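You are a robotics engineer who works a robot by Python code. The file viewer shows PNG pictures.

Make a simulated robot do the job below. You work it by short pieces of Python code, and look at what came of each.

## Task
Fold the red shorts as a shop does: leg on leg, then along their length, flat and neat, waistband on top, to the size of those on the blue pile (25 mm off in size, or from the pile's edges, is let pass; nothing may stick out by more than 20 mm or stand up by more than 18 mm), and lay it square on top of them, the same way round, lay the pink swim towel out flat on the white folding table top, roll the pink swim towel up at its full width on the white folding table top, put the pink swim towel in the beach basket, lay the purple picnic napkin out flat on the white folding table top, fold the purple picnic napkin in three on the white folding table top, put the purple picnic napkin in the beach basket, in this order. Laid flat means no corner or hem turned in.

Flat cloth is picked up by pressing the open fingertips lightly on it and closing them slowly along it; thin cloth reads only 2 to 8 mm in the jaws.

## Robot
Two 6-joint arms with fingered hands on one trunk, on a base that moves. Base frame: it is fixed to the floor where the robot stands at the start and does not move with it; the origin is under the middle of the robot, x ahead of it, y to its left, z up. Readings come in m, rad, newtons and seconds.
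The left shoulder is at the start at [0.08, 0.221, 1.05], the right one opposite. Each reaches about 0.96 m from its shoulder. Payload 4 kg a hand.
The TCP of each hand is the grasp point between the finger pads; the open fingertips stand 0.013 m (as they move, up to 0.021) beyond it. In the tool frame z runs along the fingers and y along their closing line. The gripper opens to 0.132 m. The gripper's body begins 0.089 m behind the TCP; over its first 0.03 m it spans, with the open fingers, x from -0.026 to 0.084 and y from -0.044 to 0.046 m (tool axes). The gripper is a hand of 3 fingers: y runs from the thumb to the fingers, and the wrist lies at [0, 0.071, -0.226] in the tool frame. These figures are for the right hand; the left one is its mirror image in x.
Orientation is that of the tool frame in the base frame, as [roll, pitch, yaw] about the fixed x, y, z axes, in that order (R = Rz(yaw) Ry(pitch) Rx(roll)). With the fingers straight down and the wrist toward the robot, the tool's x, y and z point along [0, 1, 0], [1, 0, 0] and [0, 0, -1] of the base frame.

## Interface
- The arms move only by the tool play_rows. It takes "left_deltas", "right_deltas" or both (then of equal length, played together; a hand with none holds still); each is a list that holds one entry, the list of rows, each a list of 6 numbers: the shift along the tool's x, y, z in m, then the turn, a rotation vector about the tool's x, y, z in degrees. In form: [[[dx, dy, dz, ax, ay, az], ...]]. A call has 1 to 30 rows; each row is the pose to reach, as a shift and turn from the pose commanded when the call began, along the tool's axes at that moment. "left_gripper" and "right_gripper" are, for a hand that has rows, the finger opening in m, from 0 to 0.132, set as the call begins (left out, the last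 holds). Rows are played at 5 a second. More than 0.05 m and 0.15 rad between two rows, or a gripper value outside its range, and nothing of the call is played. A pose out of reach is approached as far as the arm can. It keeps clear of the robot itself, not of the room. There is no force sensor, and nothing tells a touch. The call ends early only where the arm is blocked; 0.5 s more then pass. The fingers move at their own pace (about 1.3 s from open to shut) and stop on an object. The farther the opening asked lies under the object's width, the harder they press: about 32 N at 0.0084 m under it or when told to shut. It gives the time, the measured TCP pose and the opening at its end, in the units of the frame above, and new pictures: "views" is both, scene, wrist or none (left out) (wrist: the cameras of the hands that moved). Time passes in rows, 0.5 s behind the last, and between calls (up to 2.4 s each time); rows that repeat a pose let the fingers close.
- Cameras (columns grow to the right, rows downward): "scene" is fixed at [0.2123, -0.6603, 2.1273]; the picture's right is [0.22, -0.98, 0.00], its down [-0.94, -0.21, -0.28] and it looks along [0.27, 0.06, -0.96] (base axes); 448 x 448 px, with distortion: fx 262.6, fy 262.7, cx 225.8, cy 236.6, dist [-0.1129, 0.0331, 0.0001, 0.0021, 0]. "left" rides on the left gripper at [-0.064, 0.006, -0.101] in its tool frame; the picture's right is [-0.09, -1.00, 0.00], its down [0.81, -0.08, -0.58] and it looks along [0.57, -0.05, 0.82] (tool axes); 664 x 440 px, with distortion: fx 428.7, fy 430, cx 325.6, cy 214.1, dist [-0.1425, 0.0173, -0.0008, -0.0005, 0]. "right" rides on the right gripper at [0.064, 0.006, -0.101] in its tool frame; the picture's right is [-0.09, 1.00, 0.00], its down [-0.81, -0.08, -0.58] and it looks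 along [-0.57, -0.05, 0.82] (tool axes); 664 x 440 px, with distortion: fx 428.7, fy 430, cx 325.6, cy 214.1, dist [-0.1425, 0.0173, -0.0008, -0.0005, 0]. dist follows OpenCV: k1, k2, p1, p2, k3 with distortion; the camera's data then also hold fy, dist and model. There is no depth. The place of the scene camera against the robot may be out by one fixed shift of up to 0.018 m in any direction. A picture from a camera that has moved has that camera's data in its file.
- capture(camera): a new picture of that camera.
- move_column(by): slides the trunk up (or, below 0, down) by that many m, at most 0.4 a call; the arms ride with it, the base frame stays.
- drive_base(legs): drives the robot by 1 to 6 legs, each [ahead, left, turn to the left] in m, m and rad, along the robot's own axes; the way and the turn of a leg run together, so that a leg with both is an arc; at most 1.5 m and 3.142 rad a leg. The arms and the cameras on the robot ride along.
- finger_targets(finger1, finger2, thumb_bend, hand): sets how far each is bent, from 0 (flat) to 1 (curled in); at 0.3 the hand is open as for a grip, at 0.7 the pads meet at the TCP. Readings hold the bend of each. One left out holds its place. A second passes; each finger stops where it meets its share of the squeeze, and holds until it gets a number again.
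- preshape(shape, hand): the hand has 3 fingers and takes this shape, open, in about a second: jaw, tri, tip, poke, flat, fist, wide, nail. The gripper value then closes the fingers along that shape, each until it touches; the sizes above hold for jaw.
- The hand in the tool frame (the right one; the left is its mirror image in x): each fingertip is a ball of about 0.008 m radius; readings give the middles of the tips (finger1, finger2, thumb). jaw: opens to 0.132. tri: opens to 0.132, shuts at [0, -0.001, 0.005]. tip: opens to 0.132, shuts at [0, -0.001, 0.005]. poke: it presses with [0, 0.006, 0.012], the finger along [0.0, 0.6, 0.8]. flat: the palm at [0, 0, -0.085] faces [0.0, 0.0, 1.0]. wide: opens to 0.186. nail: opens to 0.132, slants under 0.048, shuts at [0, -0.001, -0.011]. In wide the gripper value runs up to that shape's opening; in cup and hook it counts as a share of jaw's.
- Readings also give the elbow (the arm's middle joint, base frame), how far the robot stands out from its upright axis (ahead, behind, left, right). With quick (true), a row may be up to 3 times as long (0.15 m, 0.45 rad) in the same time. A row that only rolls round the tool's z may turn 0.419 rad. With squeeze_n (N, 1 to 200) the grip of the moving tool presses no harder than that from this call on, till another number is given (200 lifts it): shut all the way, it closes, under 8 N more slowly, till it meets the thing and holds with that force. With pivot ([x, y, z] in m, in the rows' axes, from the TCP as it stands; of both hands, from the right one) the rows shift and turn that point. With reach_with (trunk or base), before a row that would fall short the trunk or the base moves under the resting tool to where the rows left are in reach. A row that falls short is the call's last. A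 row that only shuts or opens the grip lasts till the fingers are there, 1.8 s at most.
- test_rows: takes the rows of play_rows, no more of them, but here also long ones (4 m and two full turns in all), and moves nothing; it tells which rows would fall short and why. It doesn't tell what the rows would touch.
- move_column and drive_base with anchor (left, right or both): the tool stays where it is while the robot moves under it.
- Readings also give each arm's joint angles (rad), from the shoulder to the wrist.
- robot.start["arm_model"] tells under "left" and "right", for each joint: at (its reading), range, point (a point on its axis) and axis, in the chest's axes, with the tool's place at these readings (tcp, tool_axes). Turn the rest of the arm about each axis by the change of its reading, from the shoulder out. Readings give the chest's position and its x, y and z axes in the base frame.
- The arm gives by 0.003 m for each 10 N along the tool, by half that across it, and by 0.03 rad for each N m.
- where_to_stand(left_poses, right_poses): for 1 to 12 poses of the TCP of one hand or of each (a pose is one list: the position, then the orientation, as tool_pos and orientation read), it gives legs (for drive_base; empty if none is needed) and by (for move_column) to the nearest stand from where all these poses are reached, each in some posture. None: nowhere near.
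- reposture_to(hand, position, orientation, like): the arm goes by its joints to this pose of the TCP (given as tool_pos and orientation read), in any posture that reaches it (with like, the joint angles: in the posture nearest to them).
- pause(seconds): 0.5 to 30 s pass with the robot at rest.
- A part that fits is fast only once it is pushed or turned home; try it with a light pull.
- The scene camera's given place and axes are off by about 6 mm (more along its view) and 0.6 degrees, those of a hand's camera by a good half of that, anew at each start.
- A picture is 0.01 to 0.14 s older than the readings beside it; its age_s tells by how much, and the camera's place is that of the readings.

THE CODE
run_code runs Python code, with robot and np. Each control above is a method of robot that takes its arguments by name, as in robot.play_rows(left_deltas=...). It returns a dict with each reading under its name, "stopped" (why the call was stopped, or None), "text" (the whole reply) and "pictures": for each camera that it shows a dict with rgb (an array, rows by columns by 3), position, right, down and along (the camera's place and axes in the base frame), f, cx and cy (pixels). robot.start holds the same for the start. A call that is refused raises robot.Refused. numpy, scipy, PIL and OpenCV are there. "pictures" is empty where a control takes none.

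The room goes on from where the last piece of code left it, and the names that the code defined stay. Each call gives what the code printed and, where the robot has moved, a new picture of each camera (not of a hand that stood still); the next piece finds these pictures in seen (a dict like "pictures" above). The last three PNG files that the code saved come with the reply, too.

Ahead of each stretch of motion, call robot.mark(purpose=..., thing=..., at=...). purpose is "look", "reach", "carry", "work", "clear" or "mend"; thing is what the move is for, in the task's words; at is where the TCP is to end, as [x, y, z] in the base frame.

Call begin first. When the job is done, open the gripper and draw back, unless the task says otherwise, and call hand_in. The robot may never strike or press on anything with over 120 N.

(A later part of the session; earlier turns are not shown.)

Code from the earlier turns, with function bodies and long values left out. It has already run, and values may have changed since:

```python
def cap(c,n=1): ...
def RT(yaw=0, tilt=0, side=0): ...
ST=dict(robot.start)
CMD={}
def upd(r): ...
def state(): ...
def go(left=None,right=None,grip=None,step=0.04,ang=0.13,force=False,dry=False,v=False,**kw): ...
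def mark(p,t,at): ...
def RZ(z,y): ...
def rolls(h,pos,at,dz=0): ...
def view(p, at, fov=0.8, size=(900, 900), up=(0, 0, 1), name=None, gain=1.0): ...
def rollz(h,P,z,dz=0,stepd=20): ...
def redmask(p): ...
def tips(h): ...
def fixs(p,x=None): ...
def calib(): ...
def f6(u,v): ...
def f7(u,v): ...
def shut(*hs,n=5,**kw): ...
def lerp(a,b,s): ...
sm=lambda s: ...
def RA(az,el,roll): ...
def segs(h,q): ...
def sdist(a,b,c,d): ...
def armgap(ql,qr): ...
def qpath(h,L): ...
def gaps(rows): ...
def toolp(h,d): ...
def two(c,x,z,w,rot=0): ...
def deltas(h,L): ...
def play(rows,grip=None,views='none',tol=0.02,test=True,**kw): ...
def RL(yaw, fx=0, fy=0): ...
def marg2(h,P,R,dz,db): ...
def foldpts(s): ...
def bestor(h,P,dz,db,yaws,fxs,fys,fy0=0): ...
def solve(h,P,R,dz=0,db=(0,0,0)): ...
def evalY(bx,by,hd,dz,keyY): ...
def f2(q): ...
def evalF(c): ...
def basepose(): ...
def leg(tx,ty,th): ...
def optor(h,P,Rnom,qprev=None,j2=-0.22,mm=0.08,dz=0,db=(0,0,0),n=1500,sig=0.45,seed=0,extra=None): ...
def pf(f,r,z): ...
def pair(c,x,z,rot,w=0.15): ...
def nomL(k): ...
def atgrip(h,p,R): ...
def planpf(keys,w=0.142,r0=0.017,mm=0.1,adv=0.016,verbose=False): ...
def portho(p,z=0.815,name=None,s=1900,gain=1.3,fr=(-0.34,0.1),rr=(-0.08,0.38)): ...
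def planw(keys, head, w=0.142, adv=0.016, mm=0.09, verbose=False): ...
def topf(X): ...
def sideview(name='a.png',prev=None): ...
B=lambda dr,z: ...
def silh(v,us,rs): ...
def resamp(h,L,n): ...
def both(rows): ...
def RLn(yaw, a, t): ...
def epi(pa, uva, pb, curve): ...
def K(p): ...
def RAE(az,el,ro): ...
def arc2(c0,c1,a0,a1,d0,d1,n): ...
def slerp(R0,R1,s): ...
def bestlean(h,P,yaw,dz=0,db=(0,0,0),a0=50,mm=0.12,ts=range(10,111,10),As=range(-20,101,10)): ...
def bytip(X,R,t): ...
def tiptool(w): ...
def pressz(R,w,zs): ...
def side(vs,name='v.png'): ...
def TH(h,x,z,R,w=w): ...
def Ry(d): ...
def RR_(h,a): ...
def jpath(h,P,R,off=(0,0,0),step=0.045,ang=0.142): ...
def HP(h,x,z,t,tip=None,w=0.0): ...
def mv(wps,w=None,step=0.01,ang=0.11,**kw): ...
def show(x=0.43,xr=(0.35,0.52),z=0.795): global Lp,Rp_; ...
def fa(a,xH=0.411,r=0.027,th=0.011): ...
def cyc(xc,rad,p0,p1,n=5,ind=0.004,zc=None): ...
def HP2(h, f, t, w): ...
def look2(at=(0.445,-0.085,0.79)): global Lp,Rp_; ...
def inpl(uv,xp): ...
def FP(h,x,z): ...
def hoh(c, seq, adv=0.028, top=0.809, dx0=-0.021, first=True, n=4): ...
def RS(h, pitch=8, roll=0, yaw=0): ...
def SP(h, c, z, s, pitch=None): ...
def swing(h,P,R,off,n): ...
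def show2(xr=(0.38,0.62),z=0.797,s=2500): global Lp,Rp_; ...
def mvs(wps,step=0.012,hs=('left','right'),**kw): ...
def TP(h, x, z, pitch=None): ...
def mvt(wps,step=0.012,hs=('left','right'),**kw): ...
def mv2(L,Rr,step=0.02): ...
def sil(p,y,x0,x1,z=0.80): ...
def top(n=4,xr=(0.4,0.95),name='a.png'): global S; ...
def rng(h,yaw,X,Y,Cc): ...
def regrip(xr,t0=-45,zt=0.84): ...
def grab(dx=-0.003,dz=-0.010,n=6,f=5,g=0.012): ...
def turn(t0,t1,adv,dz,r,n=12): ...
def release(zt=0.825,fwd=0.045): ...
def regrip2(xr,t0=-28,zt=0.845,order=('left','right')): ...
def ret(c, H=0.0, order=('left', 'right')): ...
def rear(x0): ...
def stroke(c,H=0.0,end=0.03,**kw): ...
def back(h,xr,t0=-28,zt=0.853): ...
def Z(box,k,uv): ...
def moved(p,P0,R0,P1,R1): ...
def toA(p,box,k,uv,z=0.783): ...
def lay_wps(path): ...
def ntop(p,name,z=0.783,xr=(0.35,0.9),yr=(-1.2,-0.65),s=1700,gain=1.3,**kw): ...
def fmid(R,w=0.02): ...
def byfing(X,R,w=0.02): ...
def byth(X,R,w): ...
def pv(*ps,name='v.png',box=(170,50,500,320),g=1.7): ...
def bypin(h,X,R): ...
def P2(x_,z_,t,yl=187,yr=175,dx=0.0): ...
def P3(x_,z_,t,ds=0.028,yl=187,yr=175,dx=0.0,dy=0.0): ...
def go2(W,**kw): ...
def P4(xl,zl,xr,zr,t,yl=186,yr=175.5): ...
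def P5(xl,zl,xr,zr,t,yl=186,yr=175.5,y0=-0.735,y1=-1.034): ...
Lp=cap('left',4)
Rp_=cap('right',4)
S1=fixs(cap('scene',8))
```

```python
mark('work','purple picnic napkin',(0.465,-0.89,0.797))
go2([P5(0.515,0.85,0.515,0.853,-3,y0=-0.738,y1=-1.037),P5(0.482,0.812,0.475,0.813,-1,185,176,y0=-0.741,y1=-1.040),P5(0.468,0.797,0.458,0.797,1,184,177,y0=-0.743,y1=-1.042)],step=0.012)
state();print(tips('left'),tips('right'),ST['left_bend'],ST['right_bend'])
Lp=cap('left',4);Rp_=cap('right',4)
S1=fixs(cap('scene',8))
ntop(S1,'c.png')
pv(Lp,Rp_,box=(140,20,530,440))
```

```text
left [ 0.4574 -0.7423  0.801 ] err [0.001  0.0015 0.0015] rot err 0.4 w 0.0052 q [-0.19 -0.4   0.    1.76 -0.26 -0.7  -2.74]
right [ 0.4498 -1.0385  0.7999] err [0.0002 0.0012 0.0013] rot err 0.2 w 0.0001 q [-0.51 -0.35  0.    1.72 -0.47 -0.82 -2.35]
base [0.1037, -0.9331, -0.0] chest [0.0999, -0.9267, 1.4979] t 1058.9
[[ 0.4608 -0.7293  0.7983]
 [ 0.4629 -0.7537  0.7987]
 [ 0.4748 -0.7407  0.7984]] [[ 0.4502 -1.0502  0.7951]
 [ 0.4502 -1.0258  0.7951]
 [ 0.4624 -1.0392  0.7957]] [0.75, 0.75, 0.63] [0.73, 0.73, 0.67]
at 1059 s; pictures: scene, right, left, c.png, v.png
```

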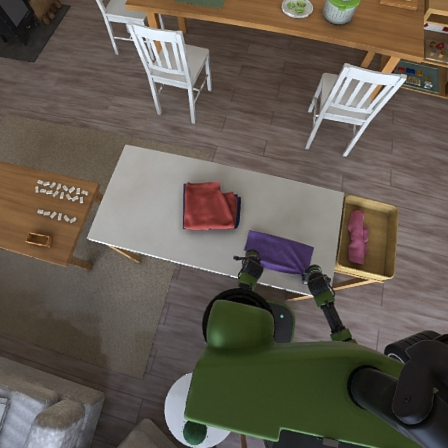

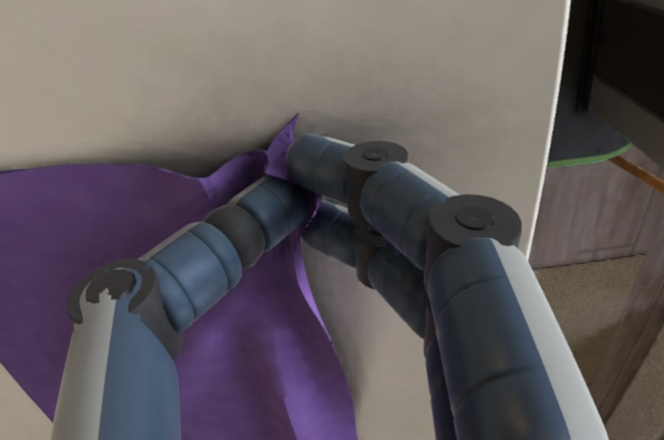

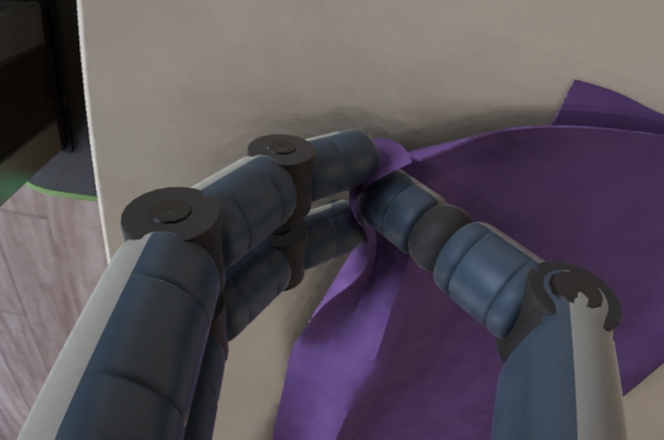

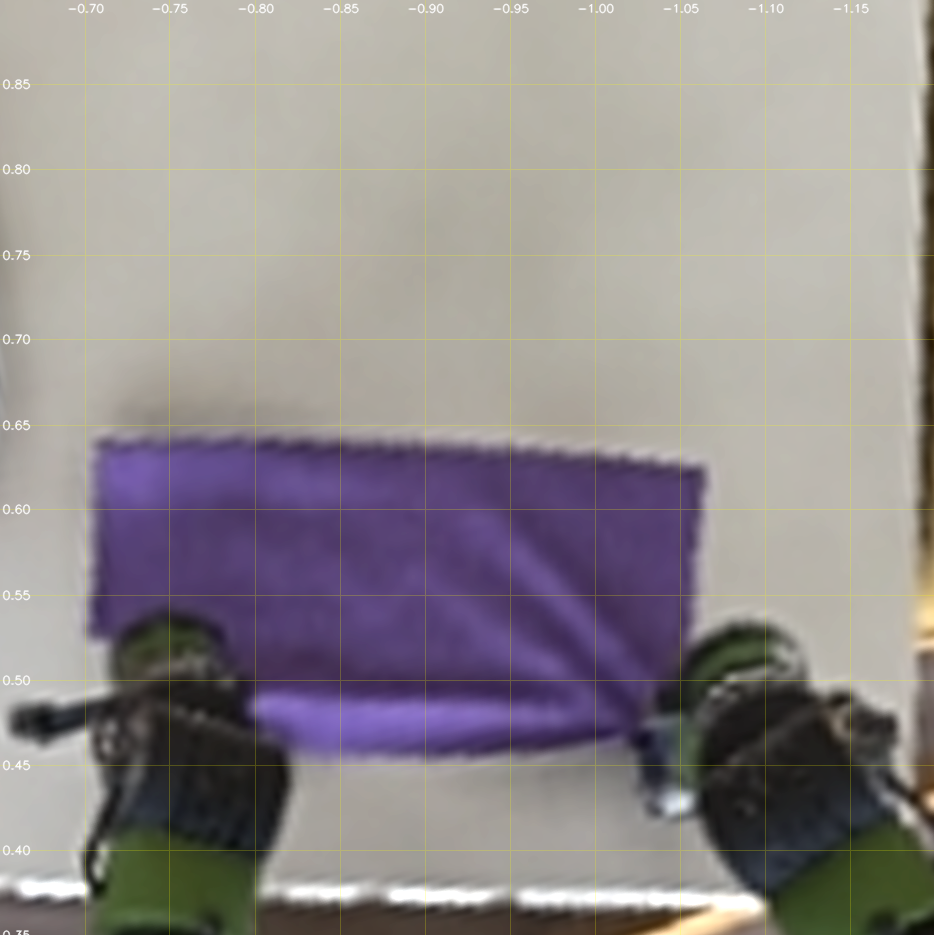

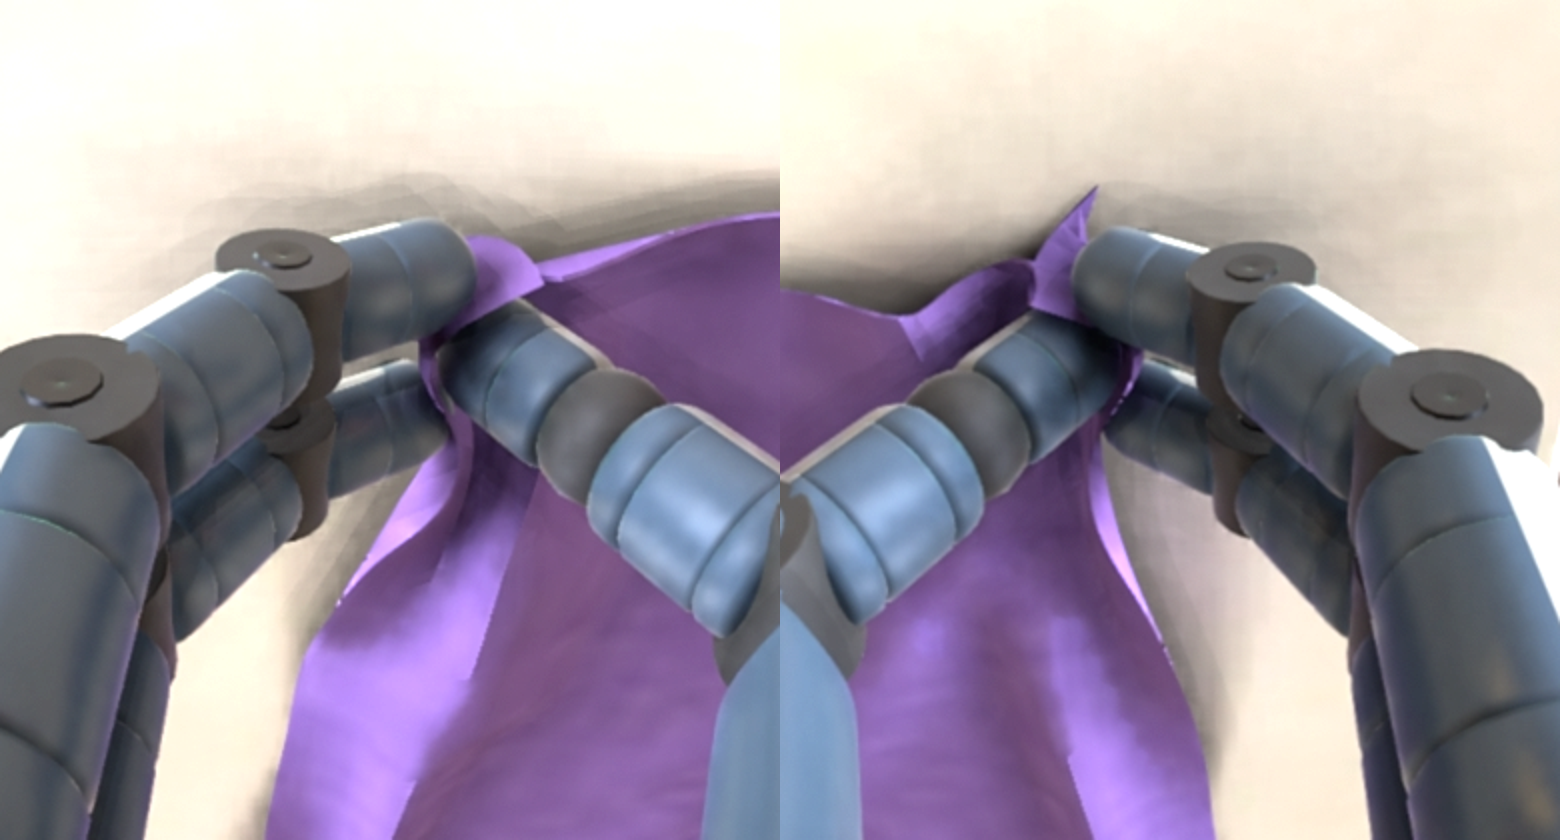

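```python
mark('mend','purple picnic napkin',(0.47,-0.89,0.795))
go2([P5(0.476,0.83,0.47,0.83,8,184,177,y0=-0.741,y1=-1.041),P5(0.468,0.824,0.463,0.822,12,184,177,y0=-0.741,y1=-1.041)],step=0.012)
Lp0=cap('left',2);Rp0=cap('right',2)
go2([P5(0.478,0.808,0.473,0.806,10,184,177,y0=-0.741,y1=-1.041),P5(0.488,0.797,0.483,0.795,3,184,177,y0=-0.741,y1=-1.041)],step=0.008)
state();print(tips('left'),tips('right'),ST['left_bend'],ST['right_bend'])
Lp=cap('left',4);Rp_=cap('right',4)
S1=fixs(cap('scene',8))
ntop(S1,'c.png')
pv(Lp0,Rp0,box=(140,20,530,440),name='a.png')
pv(Lp,Rp_,box=(140,20,530,440))
```

```text
left [ 0.4769 -0.7407  0.8012] err [0.0004 0.0011 0.0013] rot err 0.5 w 0.0055 q [-0.16 -0.34  0.    1.72 -0.21 -0.76 -2.81]
right [ 0.4772 -1.0384  0.7972] err [0.0024 0.0003 0.0004] rot err 0.3 w 0.0001 q [-0.45 -0.28  0.    1.66 -0.39 -0.84 -2.46]
base [0.1037, -0.9331, -0.0] chest [0.1, -0.9266, 1.4979] t 1062.3
[[ 0.4809 -0.7286  0.7982]
 [ 0.4824 -0.7521  0.7987]
 [ 0.4942 -0.7391  0.7981]] [[ 0.4775 -1.0501  0.7924]
 [ 0.4774 -1.0257  0.7924]
 [ 0.4896 -1.039   0.7925]] [0.75, 0.75, 0.63] [0.73, 0.73, 0.67]
at 1062 s; pictures: scene, right, left, c.png, a.png, v.png
```

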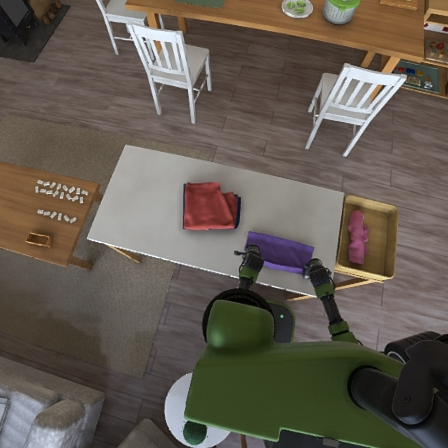

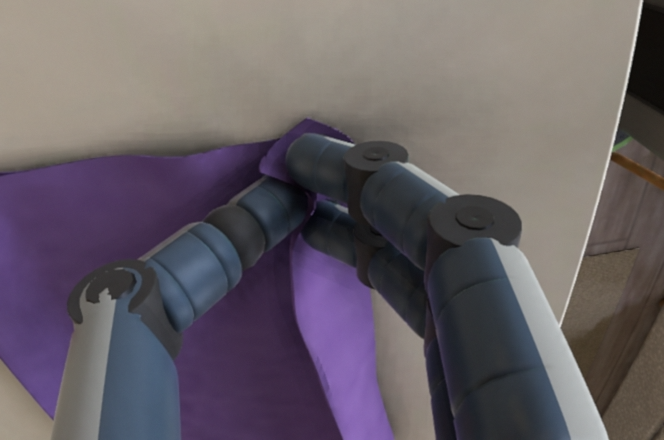

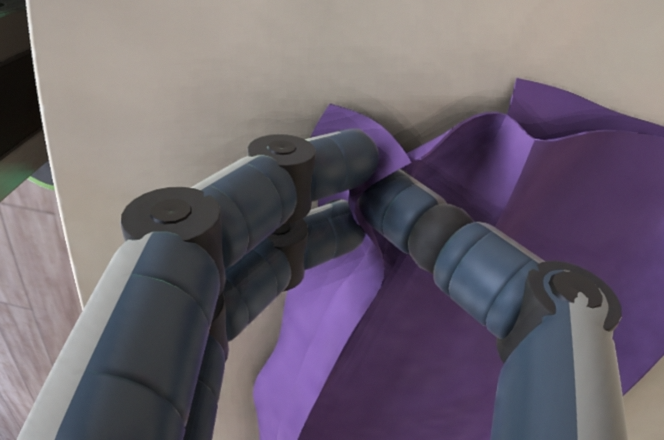

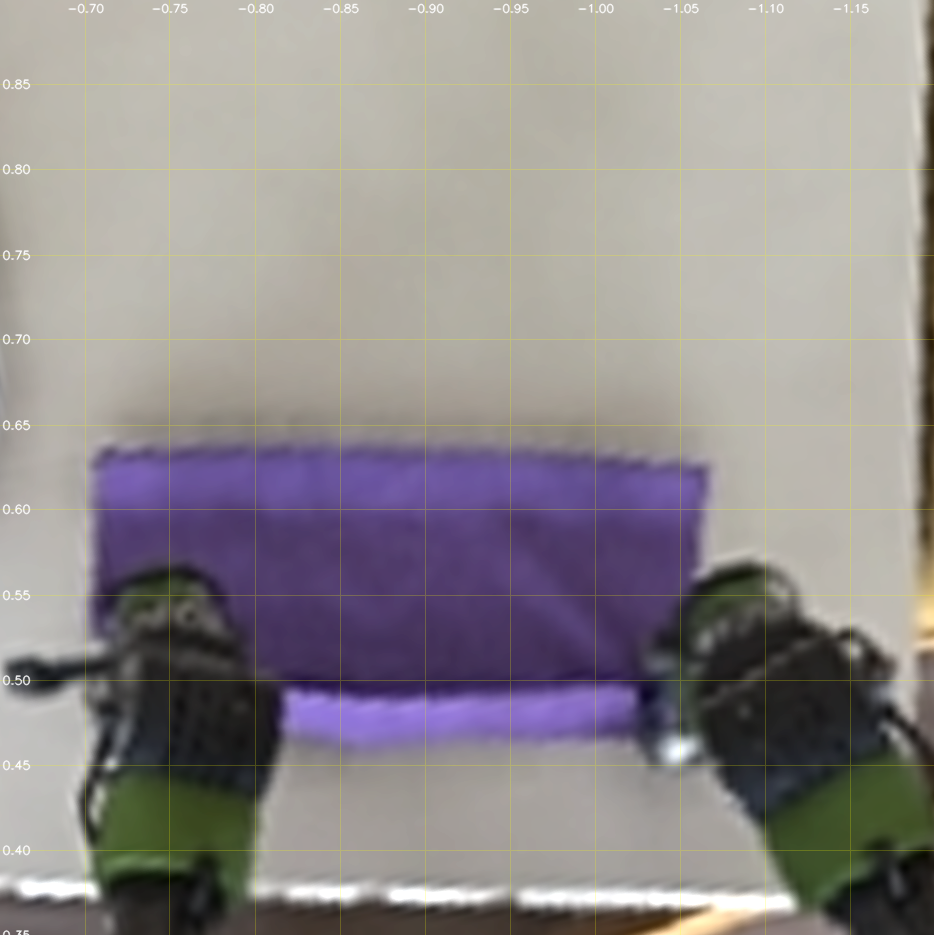

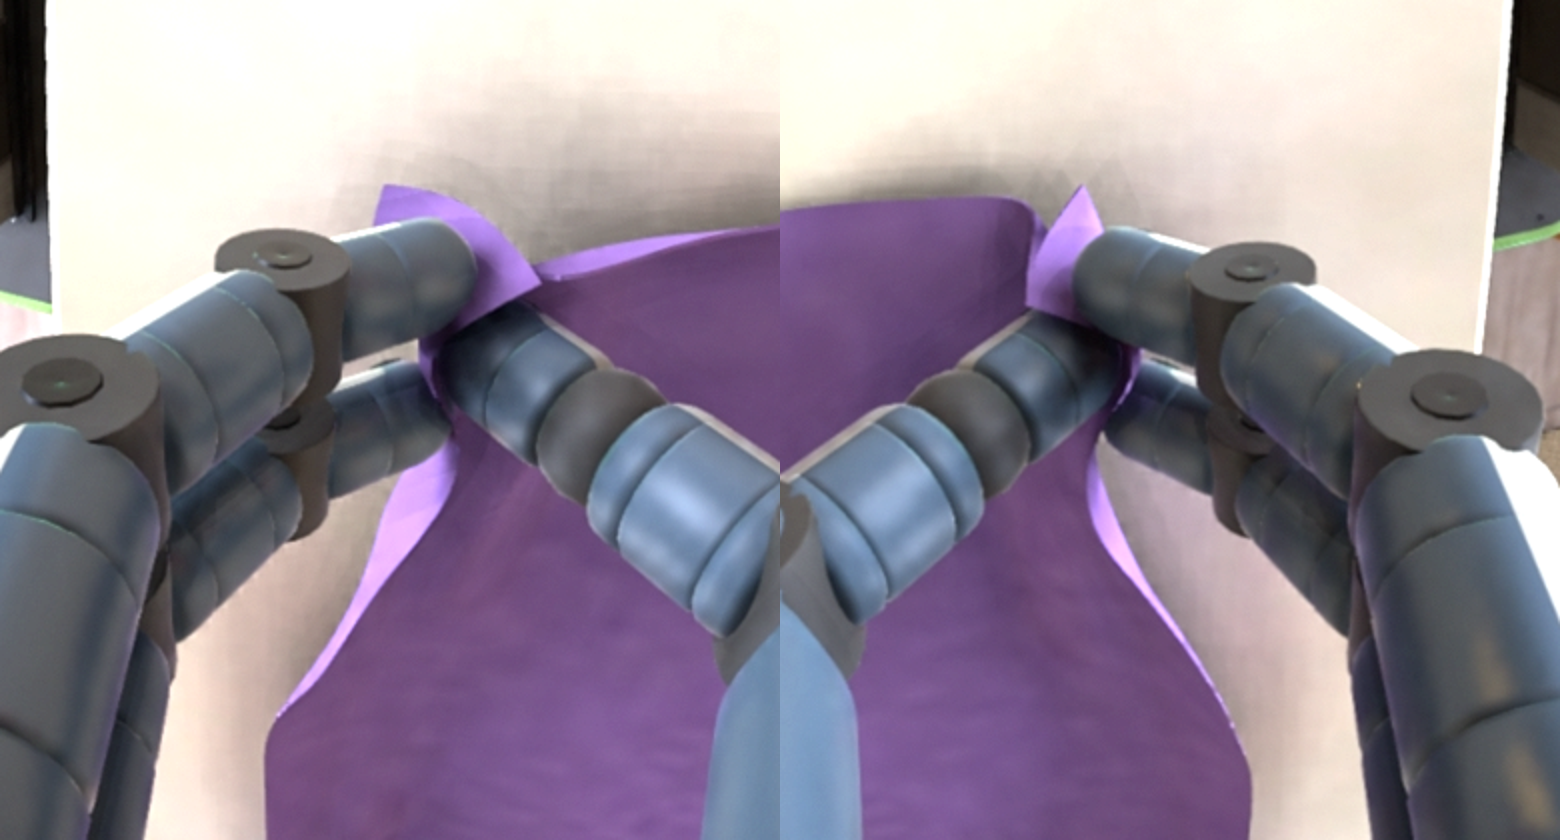

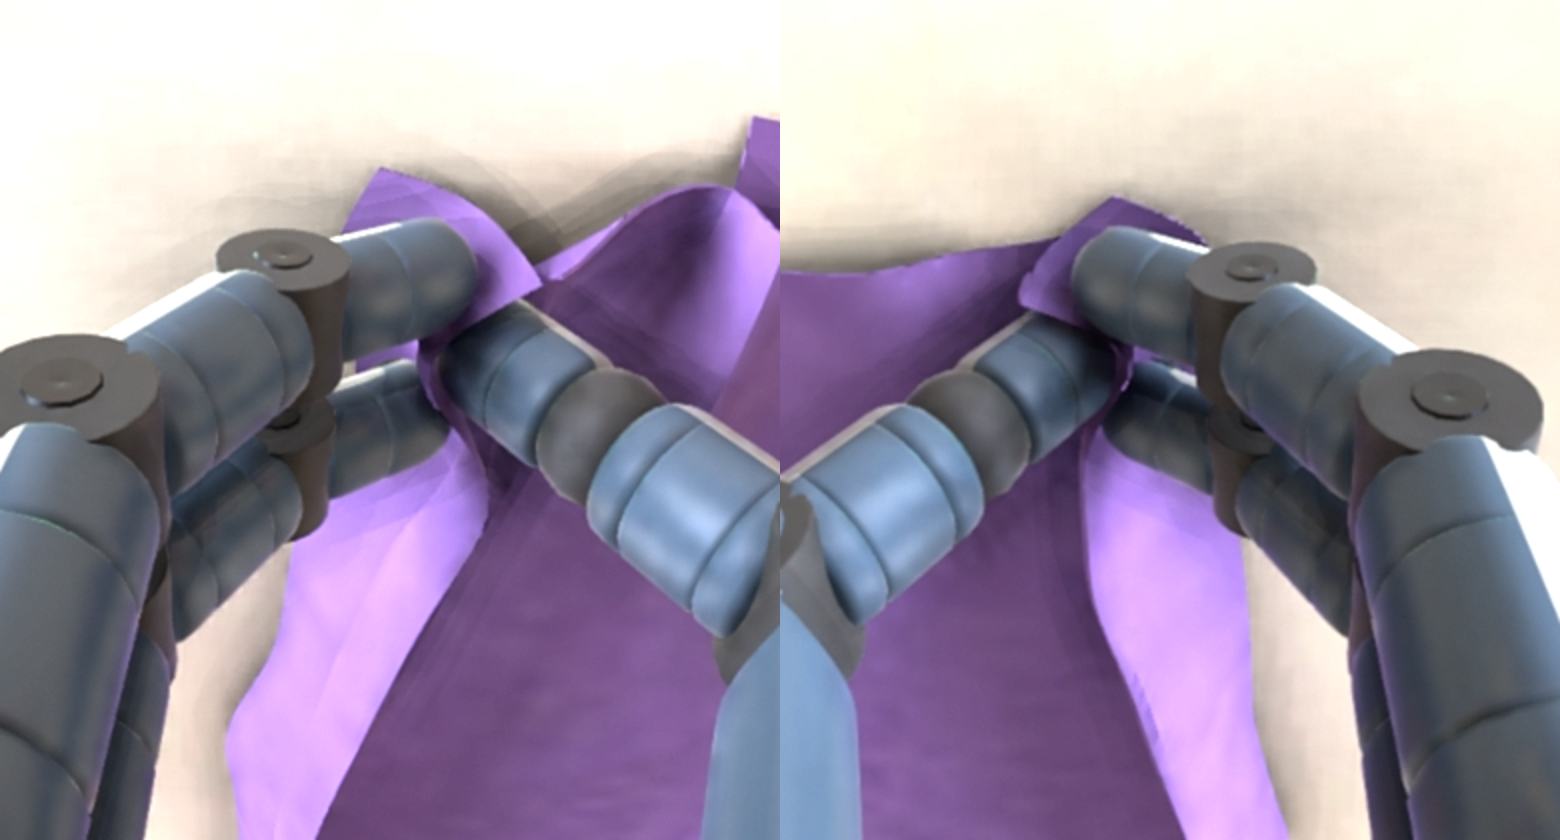

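```python
mark('work','purple picnic napkin',(0.465,-0.89,0.79))
Pl,Rl=CMD['left'];Pr,Rr_=CMD['right']
go(left=[(Pl+[0,0,-0.0105],Rl)],right=[(Pr+[0,0,-0.0045],Rr_)],step=0.006)
print(tips('left'),tips('right'))
upd(robot.finger_targets(finger1=0.55,finger2=0.55,thumb_bend=0.63,hand='left'))
upd(robot.finger_targets(finger1=0.545,finger2=0.545,thumb_bend=0.67,hand='right'))
state();print(tips('left'),tips('right'),ST['left_bend'],ST['right_bend'])
Lp=cap('left',4);Rp_=cap('right',4)
S1=fixs(cap('scene',8))
ntop(S1,'c.png')
pv(Lp,Rp_,box=(140,20,530,440))
```

```text
[[ 0.4809 -0.7292  0.7905]
 [ 0.4834 -0.7532  0.7914]
 [ 0.4946 -0.74    0.7909]] [[ 0.4769 -1.0491  0.7903]
 [ 0.4768 -1.0247  0.7903]
 [ 0.4891 -1.038   0.7905]]
left [ 0.4773 -0.7416  0.7944] err [0.0008 0.0002 0.005 ] rot err 0.4 w 0.0361 q [-0.16 -0.33  0.    1.69 -0.21 -0.73 -2.8 ]
right [ 0.4768 -1.0375  0.7951] err [0.002  0.0012 0.0028] rot err 0.2 w 0.0159 q [-0.45 -0.27  0.    1.65 -0.4  -0.83 -2.45]
base [0.1037, -0.9331, -0.0] chest [0.1008, -0.9285, 1.4983] t 1066.1
[[ 0.4438 -0.732   0.7911]
 [ 0.4445 -0.7552  0.7911]
 [ 0.4946 -0.74    0.7913]] [[ 0.4593 -1.0496  0.7916]
 [ 0.4581 -1.0251  0.7914]
 [ 0.4893 -1.0381  0.7905]] [0.55, 0.55, 0.63] [0.65, 0.64, 0.67]
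at 1066 s; pictures: scene, right, left, c.png, v.png
```

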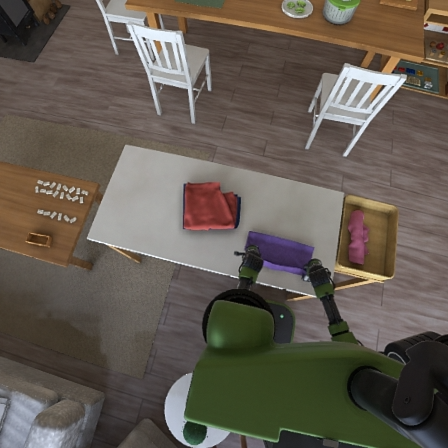

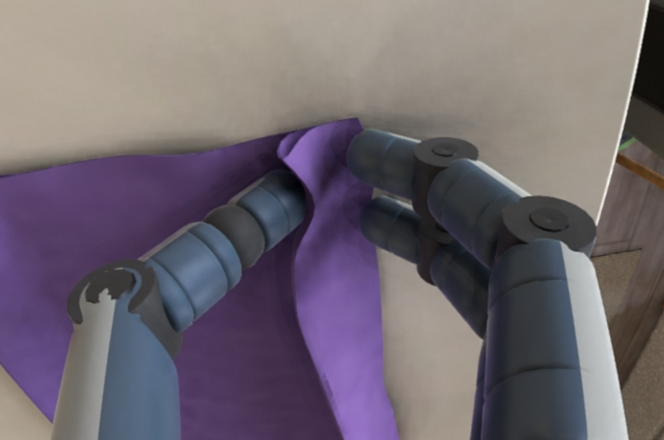

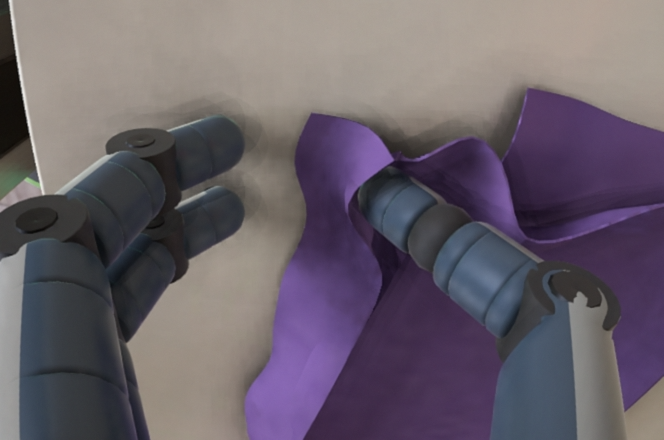

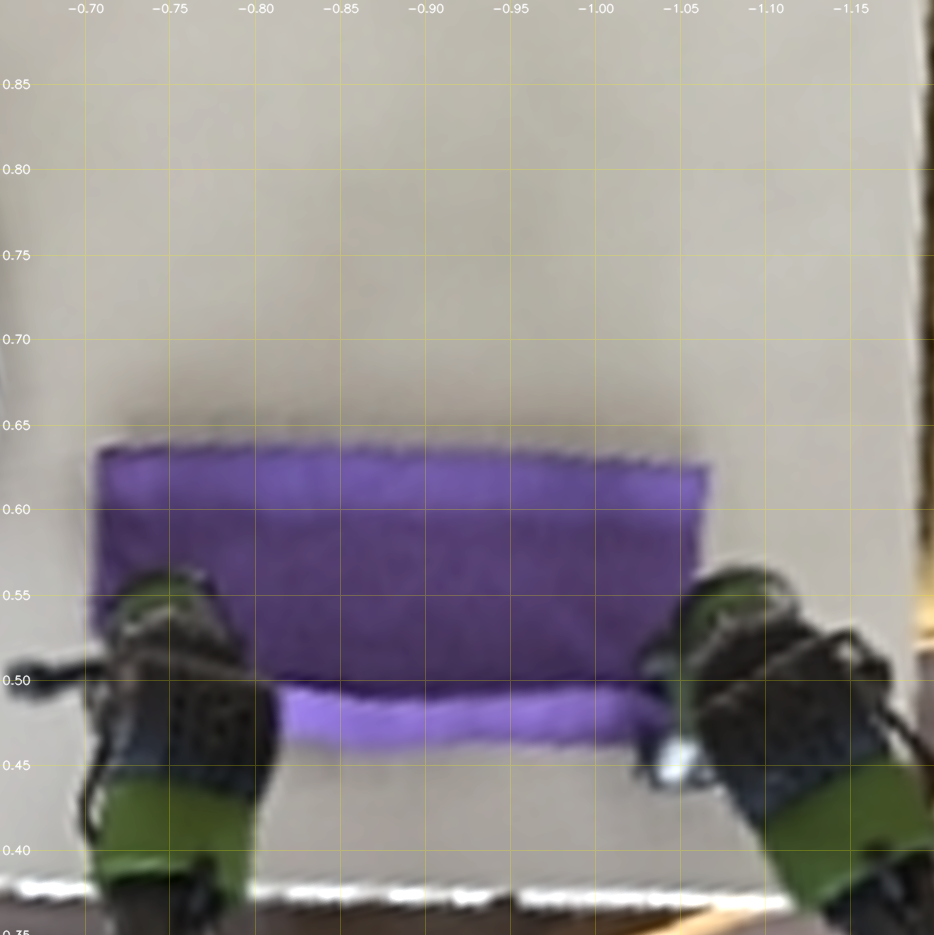

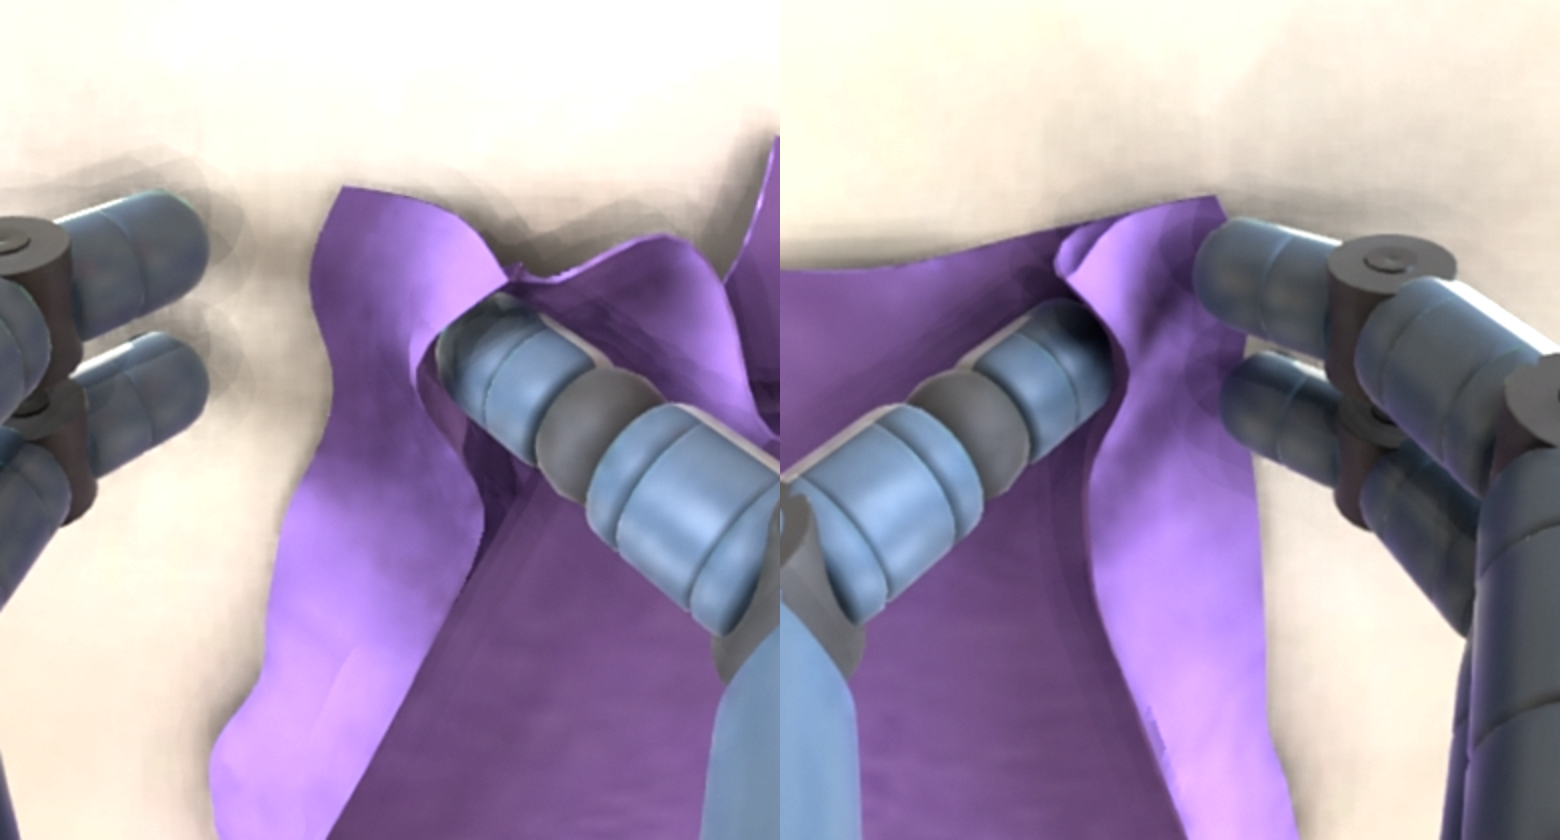

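```python
w=0.07
RL_,RR_=RT(184,-9),RT(177,-9)
offz={'left':np.array([0.0007,0.001,0.0013]),'right':np.array([0.002,0.0005,0.0005])}
def bf(h,X,R,w=0.07): return np.array(X,float)-R@np.array([0,w/2+0.008,0.005])-offz[h]
Pl,Rl=CMD['left'];Pr,Rr_=CMD['right']
go(left=[(Pl+[0.004,0,0.014],Rl),(Pl+[0.008,0,0.036],Rl)],right=[(Pr+[0.004,0,0.012],Rr_),(Pr+[0.008,0,0.032],Rr_)],step=0.016)
yl_,yr_=-0.747,-1.031
Lw=[(bf('left',(0.476,yl_,0.815),RL_),RL_),(bf('left',(0.475,yl_,0.80),RL_),RL_),(bf('left',(0.471,yl_,0.7885),RL_),RL_)]
Rw=[(bf('right',(0.475,yr_,0.815),RR_),RR_),(bf('right',(0.474,yr_,0.80),RR_),RR_),(bf('right',(0.470,yr_,0.7885),RR_),RR_)]
go(left=Lw,right=Rw,grip={'left':w,'right':w},step=[0.008,0.008,0.006])
print(tips('left'),tips('right'))
Lp0=cap('left',2);Rp0=cap('right',2)
Lw=[(bf('left',(0.425,yl_+0.008,0.7885),RL_),RL_)]
Rw=[(bf('right',(0.425,yr_+0.001,0.7885),RR_),RR_)]
go(left=Lw,right=Rw,step=0.008)
state();print(tips('left'),tips('right'))
Lp=cap('left',4);Rp_=cap('right',4)
S1=fixs(cap('scene',8))
ntop(S1,'c.png')
pv(Lp0,Rp0,box=(60,20,600,440),name='a.png')
pv(Lp,Rp_,box=(60,20,600,440))
```

```text
[[ 0.4705 -0.7331  0.7915]
 [ 0.4717 -0.7577  0.7905]
 [ 0.5551 -0.7401  0.8049]] [[ 0.4697 -1.0433  0.7905]
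 [ 0.4709 -1.0193  0.7904]
 [ 0.5543 -1.035   0.8044]]
left [ 0.4674 -0.7354  0.8013] err [0.0015 0.0017 0.0024] rot err 0.3 w 0.0698 q [-0.2  -0.46  0.    1.75 -0.44 -0.5  -2.58]
right [ 0.4676 -1.0325  0.8012] err [0.003  0.0002 0.0015] rot err 0.4 w 0.0696 q [-0.59 -0.38  0.    1.7  -0.74 -0.73 -2.08]
base [0.1037, -0.9331, -0.0] chest [0.0998, -0.9268, 1.4978] t 1071.7
[[ 0.4242 -0.727   0.79  ]
 [ 0.4268 -0.7503  0.7881]
 [ 0.5107 -0.7325  0.8044]] [[ 0.4258 -1.0429  0.7896]
 [ 0.4263 -1.019   0.7886]
 [ 0.5112 -1.0343  0.8038]]
at 1072 s; pictures: scene, right, left, c.png
```

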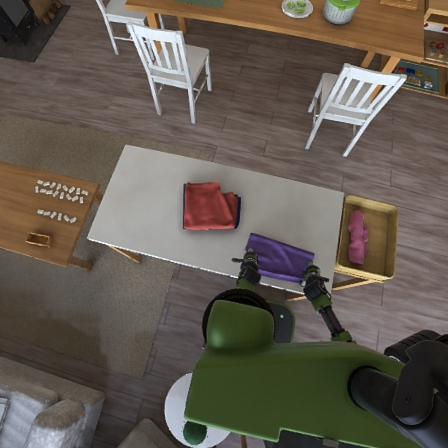

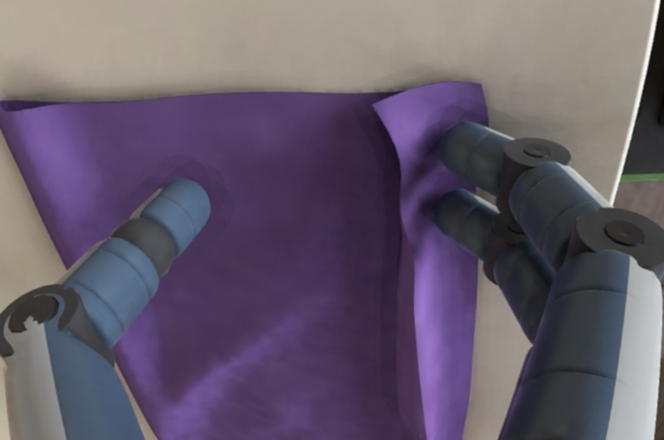

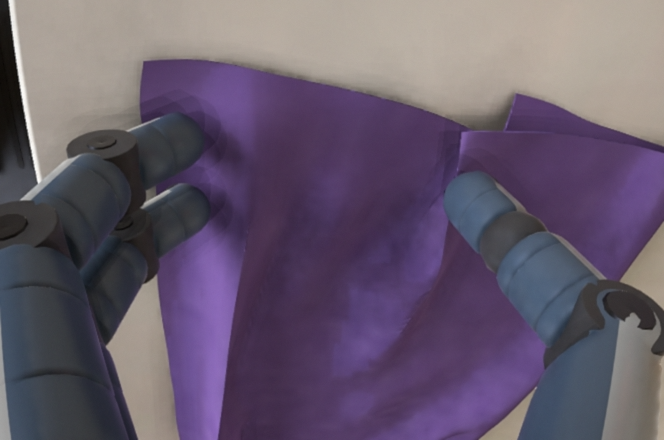

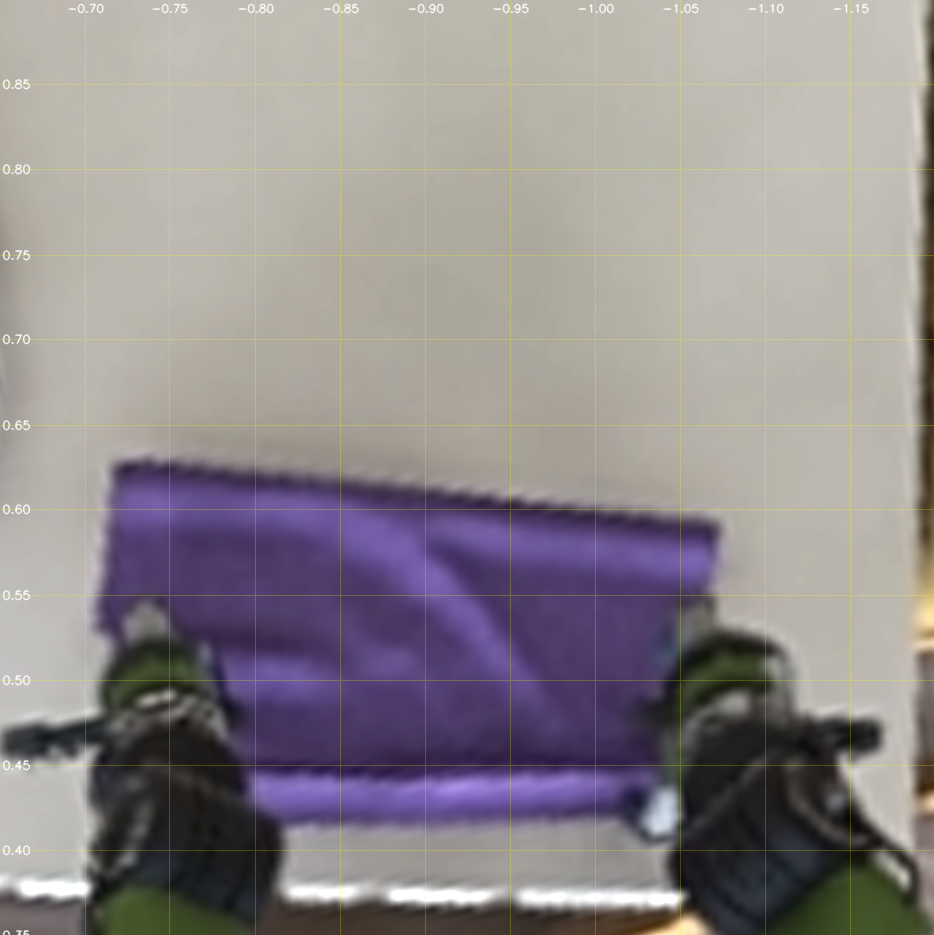

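```python
mark('mend','purple picnic napkin',(0.48,-0.885,0.794))
upd(robot.finger_targets(thumb_bend=0.22,hand='left'))
upd(robot.finger_targets(thumb_bend=0.30,hand='right'))
print(tips('left'),tips('right'),ST['left_fingertips'],ST['right_fingertips'],ST['left_bend'],ST['right_bend'])
```

```text
[[ 0.4236 -0.7267  0.7897]
 [ 0.4258 -0.7496  0.7902]
 [ 0.5495 -0.73    0.814 ]] [[ 0.4236 -1.043   0.7893]
 [ 0.4267 -1.0186  0.7892]
 [ 0.5335 -1.0352  0.8035]] [[-0.0116, 0.0439, 0.0049], [0.0114, 0.0433, 0.0044], [0.0007, -0.0836, -0.0001]] [[0.0127, 0.0444, 0.0052], [-0.0118, 0.0426, 0.0056], [-0.0006, -0.0659, 0.0076]] [0.49, 0.49, 0.2] [0.48, 0.49, 0.32]
at 1075 s; pictures: scene, right, left
```

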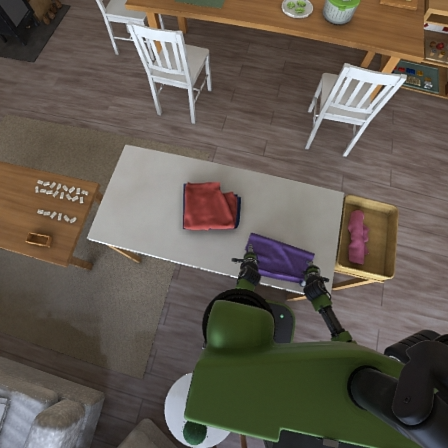

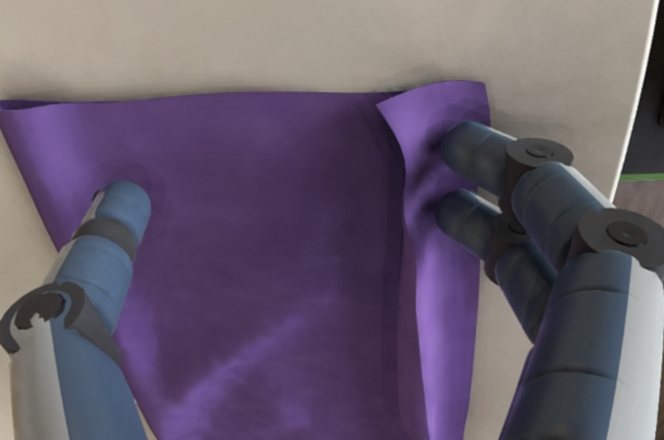

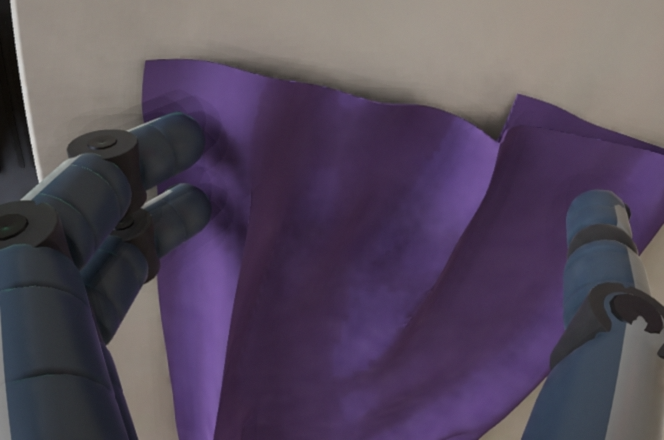

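```python
def ftool(h): return np.mean(np.array(ST[h+'_fingertips'])[:2],0)
RL2,RR2=RT(184,3.0),RT(177,-0.8)
fl,fr=ftool('left'),ftool('right')
Pl,Rl=CMD['left'];Pr,Rr_=CMD['right']
XL=Pl+Rl@fl+[0,0,-0.0012];XR=Pr+Rr_@fr+[0,0,-0.0012]
go(left=[(XL-RL2@fl,RL2)],right=[(XR-RR2@fr,RR2)],ang=0.06)
state();print(tips('left'),tips('right'))
upd(robot.finger_targets(finger1=0.37,finger2=0.37,hand='left'))
upd(robot.finger_targets(finger1=0.33,finger2=0.33,hand='right'))
state();print(tips('left'),tips('right'),ST['left_bend'],ST['right_bend'])
Lp=cap('left',4);Rp_=cap('right',4)
S1=fixs(cap('scene',8))
ntop(S1,'c.png')
```

```text
left [ 0.4686 -0.735   0.7932] err [0.0013 0.002  0.0046] rot err 0.5 w 0.1131 q [-0.14 -0.36  0.    1.7  -0.2  -0.71 -2.82]
right [ 0.4676 -1.0316  0.7955] err [0.0017 0.0011 0.0032] rot err 0.6 w 0.1052 q [-0.52 -0.31  0.    1.67 -0.51 -0.8  -2.33]
base [0.1037, -0.9331, -0.0] chest [0.0997, -0.9271, 1.4978] t 1075.9
[[ 0.4238 -0.7267  0.7903]
 [ 0.4261 -0.7496  0.7908]
 [ 0.5517 -0.7292  0.7891]] [[ 0.4217 -1.0412  0.791 ]
 [ 0.4264 -1.0182  0.7905]
 [ 0.5428 -1.0347  0.792 ]]
left [ 0.4682 -0.7348  0.7918] err [0.0009 0.0022 0.0032] rot err 0.8 w 0.1322 q [-0.15 -0.36  0.    1.7  -0.22 -0.71 -2.81]
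right [ 0.4675 -1.0313  0.7951] err [0.0016 0.0014 0.0028] rot err 0.6 w 0.1182 q [-0.52 -0.31  0.    1.66 -0.51 -0.8  -2.32]
base [0.1037, -0.9331, -0.0] chest [0.0996, -0.9269, 1.4977] t 1078.5
[[ 0.4058 -0.7271  0.789 ]
 [ 0.4072 -0.751   0.7885]
 [ 0.5513 -0.7291  0.7882]] [[ 0.4091 -1.0409  0.7903]
 [ 0.4087 -1.0172  0.79  ]
 [ 0.5427 -1.0346  0.7915]] [0.37, 0.37, 0.2] [0.4, 0.39, 0.3]
at 1079 s; pictures: scene, right, left, c.png
```

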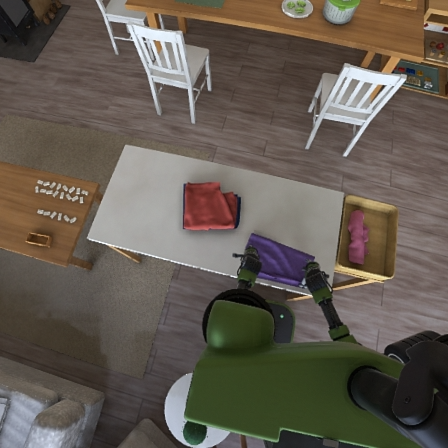

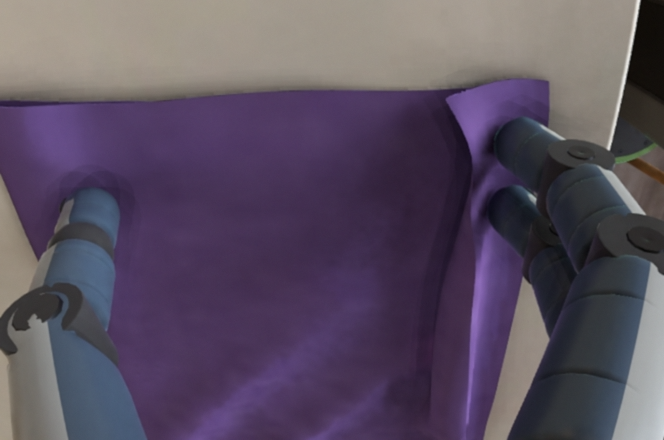

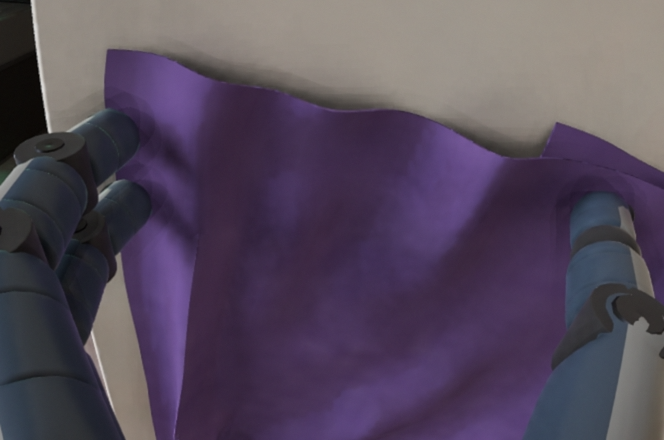

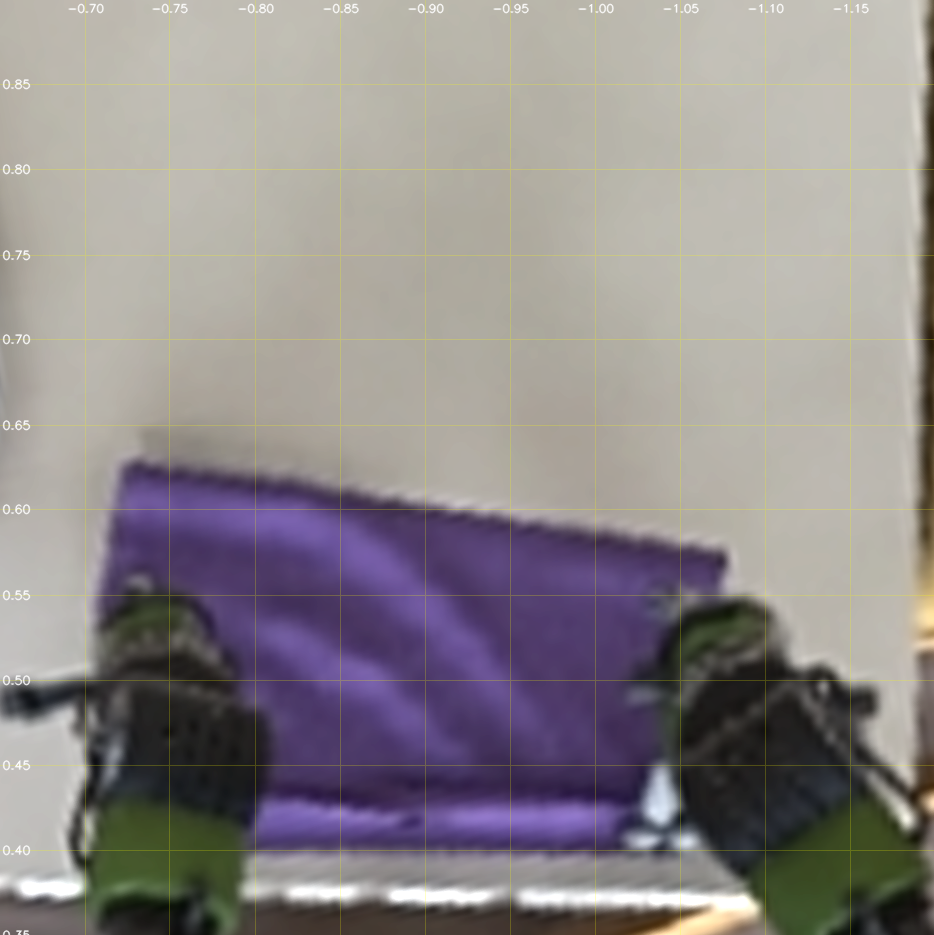

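```python
def thtool(h): return np.array(ST[h+'_fingertips'])[2]
th=thtool('right');Pr,Rr_=CMD['right'];X=Pr+Rr_@th+[0,0,-0.002]
RR3=RT(177,7)
go(right=[(X-RR3@th,RR3)],ang=0.06)
print(tips('right'))
go(right=[(X+[0.048,0.008,0]-RR3@th,RR3)],step=0.008)
state();print(tips('left'),tips('right'))
Lp=cap('left',4);Rp_=cap('right',4)
S1=fixs(cap('scene',8))
ntop(S1,'c.png')
```

```text
[[ 0.4022 -1.0416  0.8041]
 [ 0.4005 -1.0182  0.8041]
 [ 0.545  -1.0369  0.7894]]
left [ 0.4682 -0.7348  0.7918] err [0.0009 0.0022 0.0032] rot err 0.8 w 0.1323 q [-0.15 -0.36  0.    1.7  -0.22 -0.71 -2.81]
right [ 0.516  -1.0257  0.802 ] err [ 0.001  -0.0009  0.0015] rot err 0.4 w 0.13 q [-0.41 -0.14  0.    1.56 -0.32 -0.91 -2.55]
base [0.1037, -0.9331, -0.0] chest [0.0996, -0.9268, 1.4977] t 1082.0
[[ 0.4058 -0.7272  0.789 ]
 [ 0.4072 -0.7511  0.7885]
 [ 0.5528 -0.729   0.7883]] [[ 0.4466 -1.0339  0.8043]
 [ 0.447  -1.0107  0.8042]
 [ 0.5915 -1.0294  0.7895]]
at 1082 s; pictures: scene, right, c.png
```

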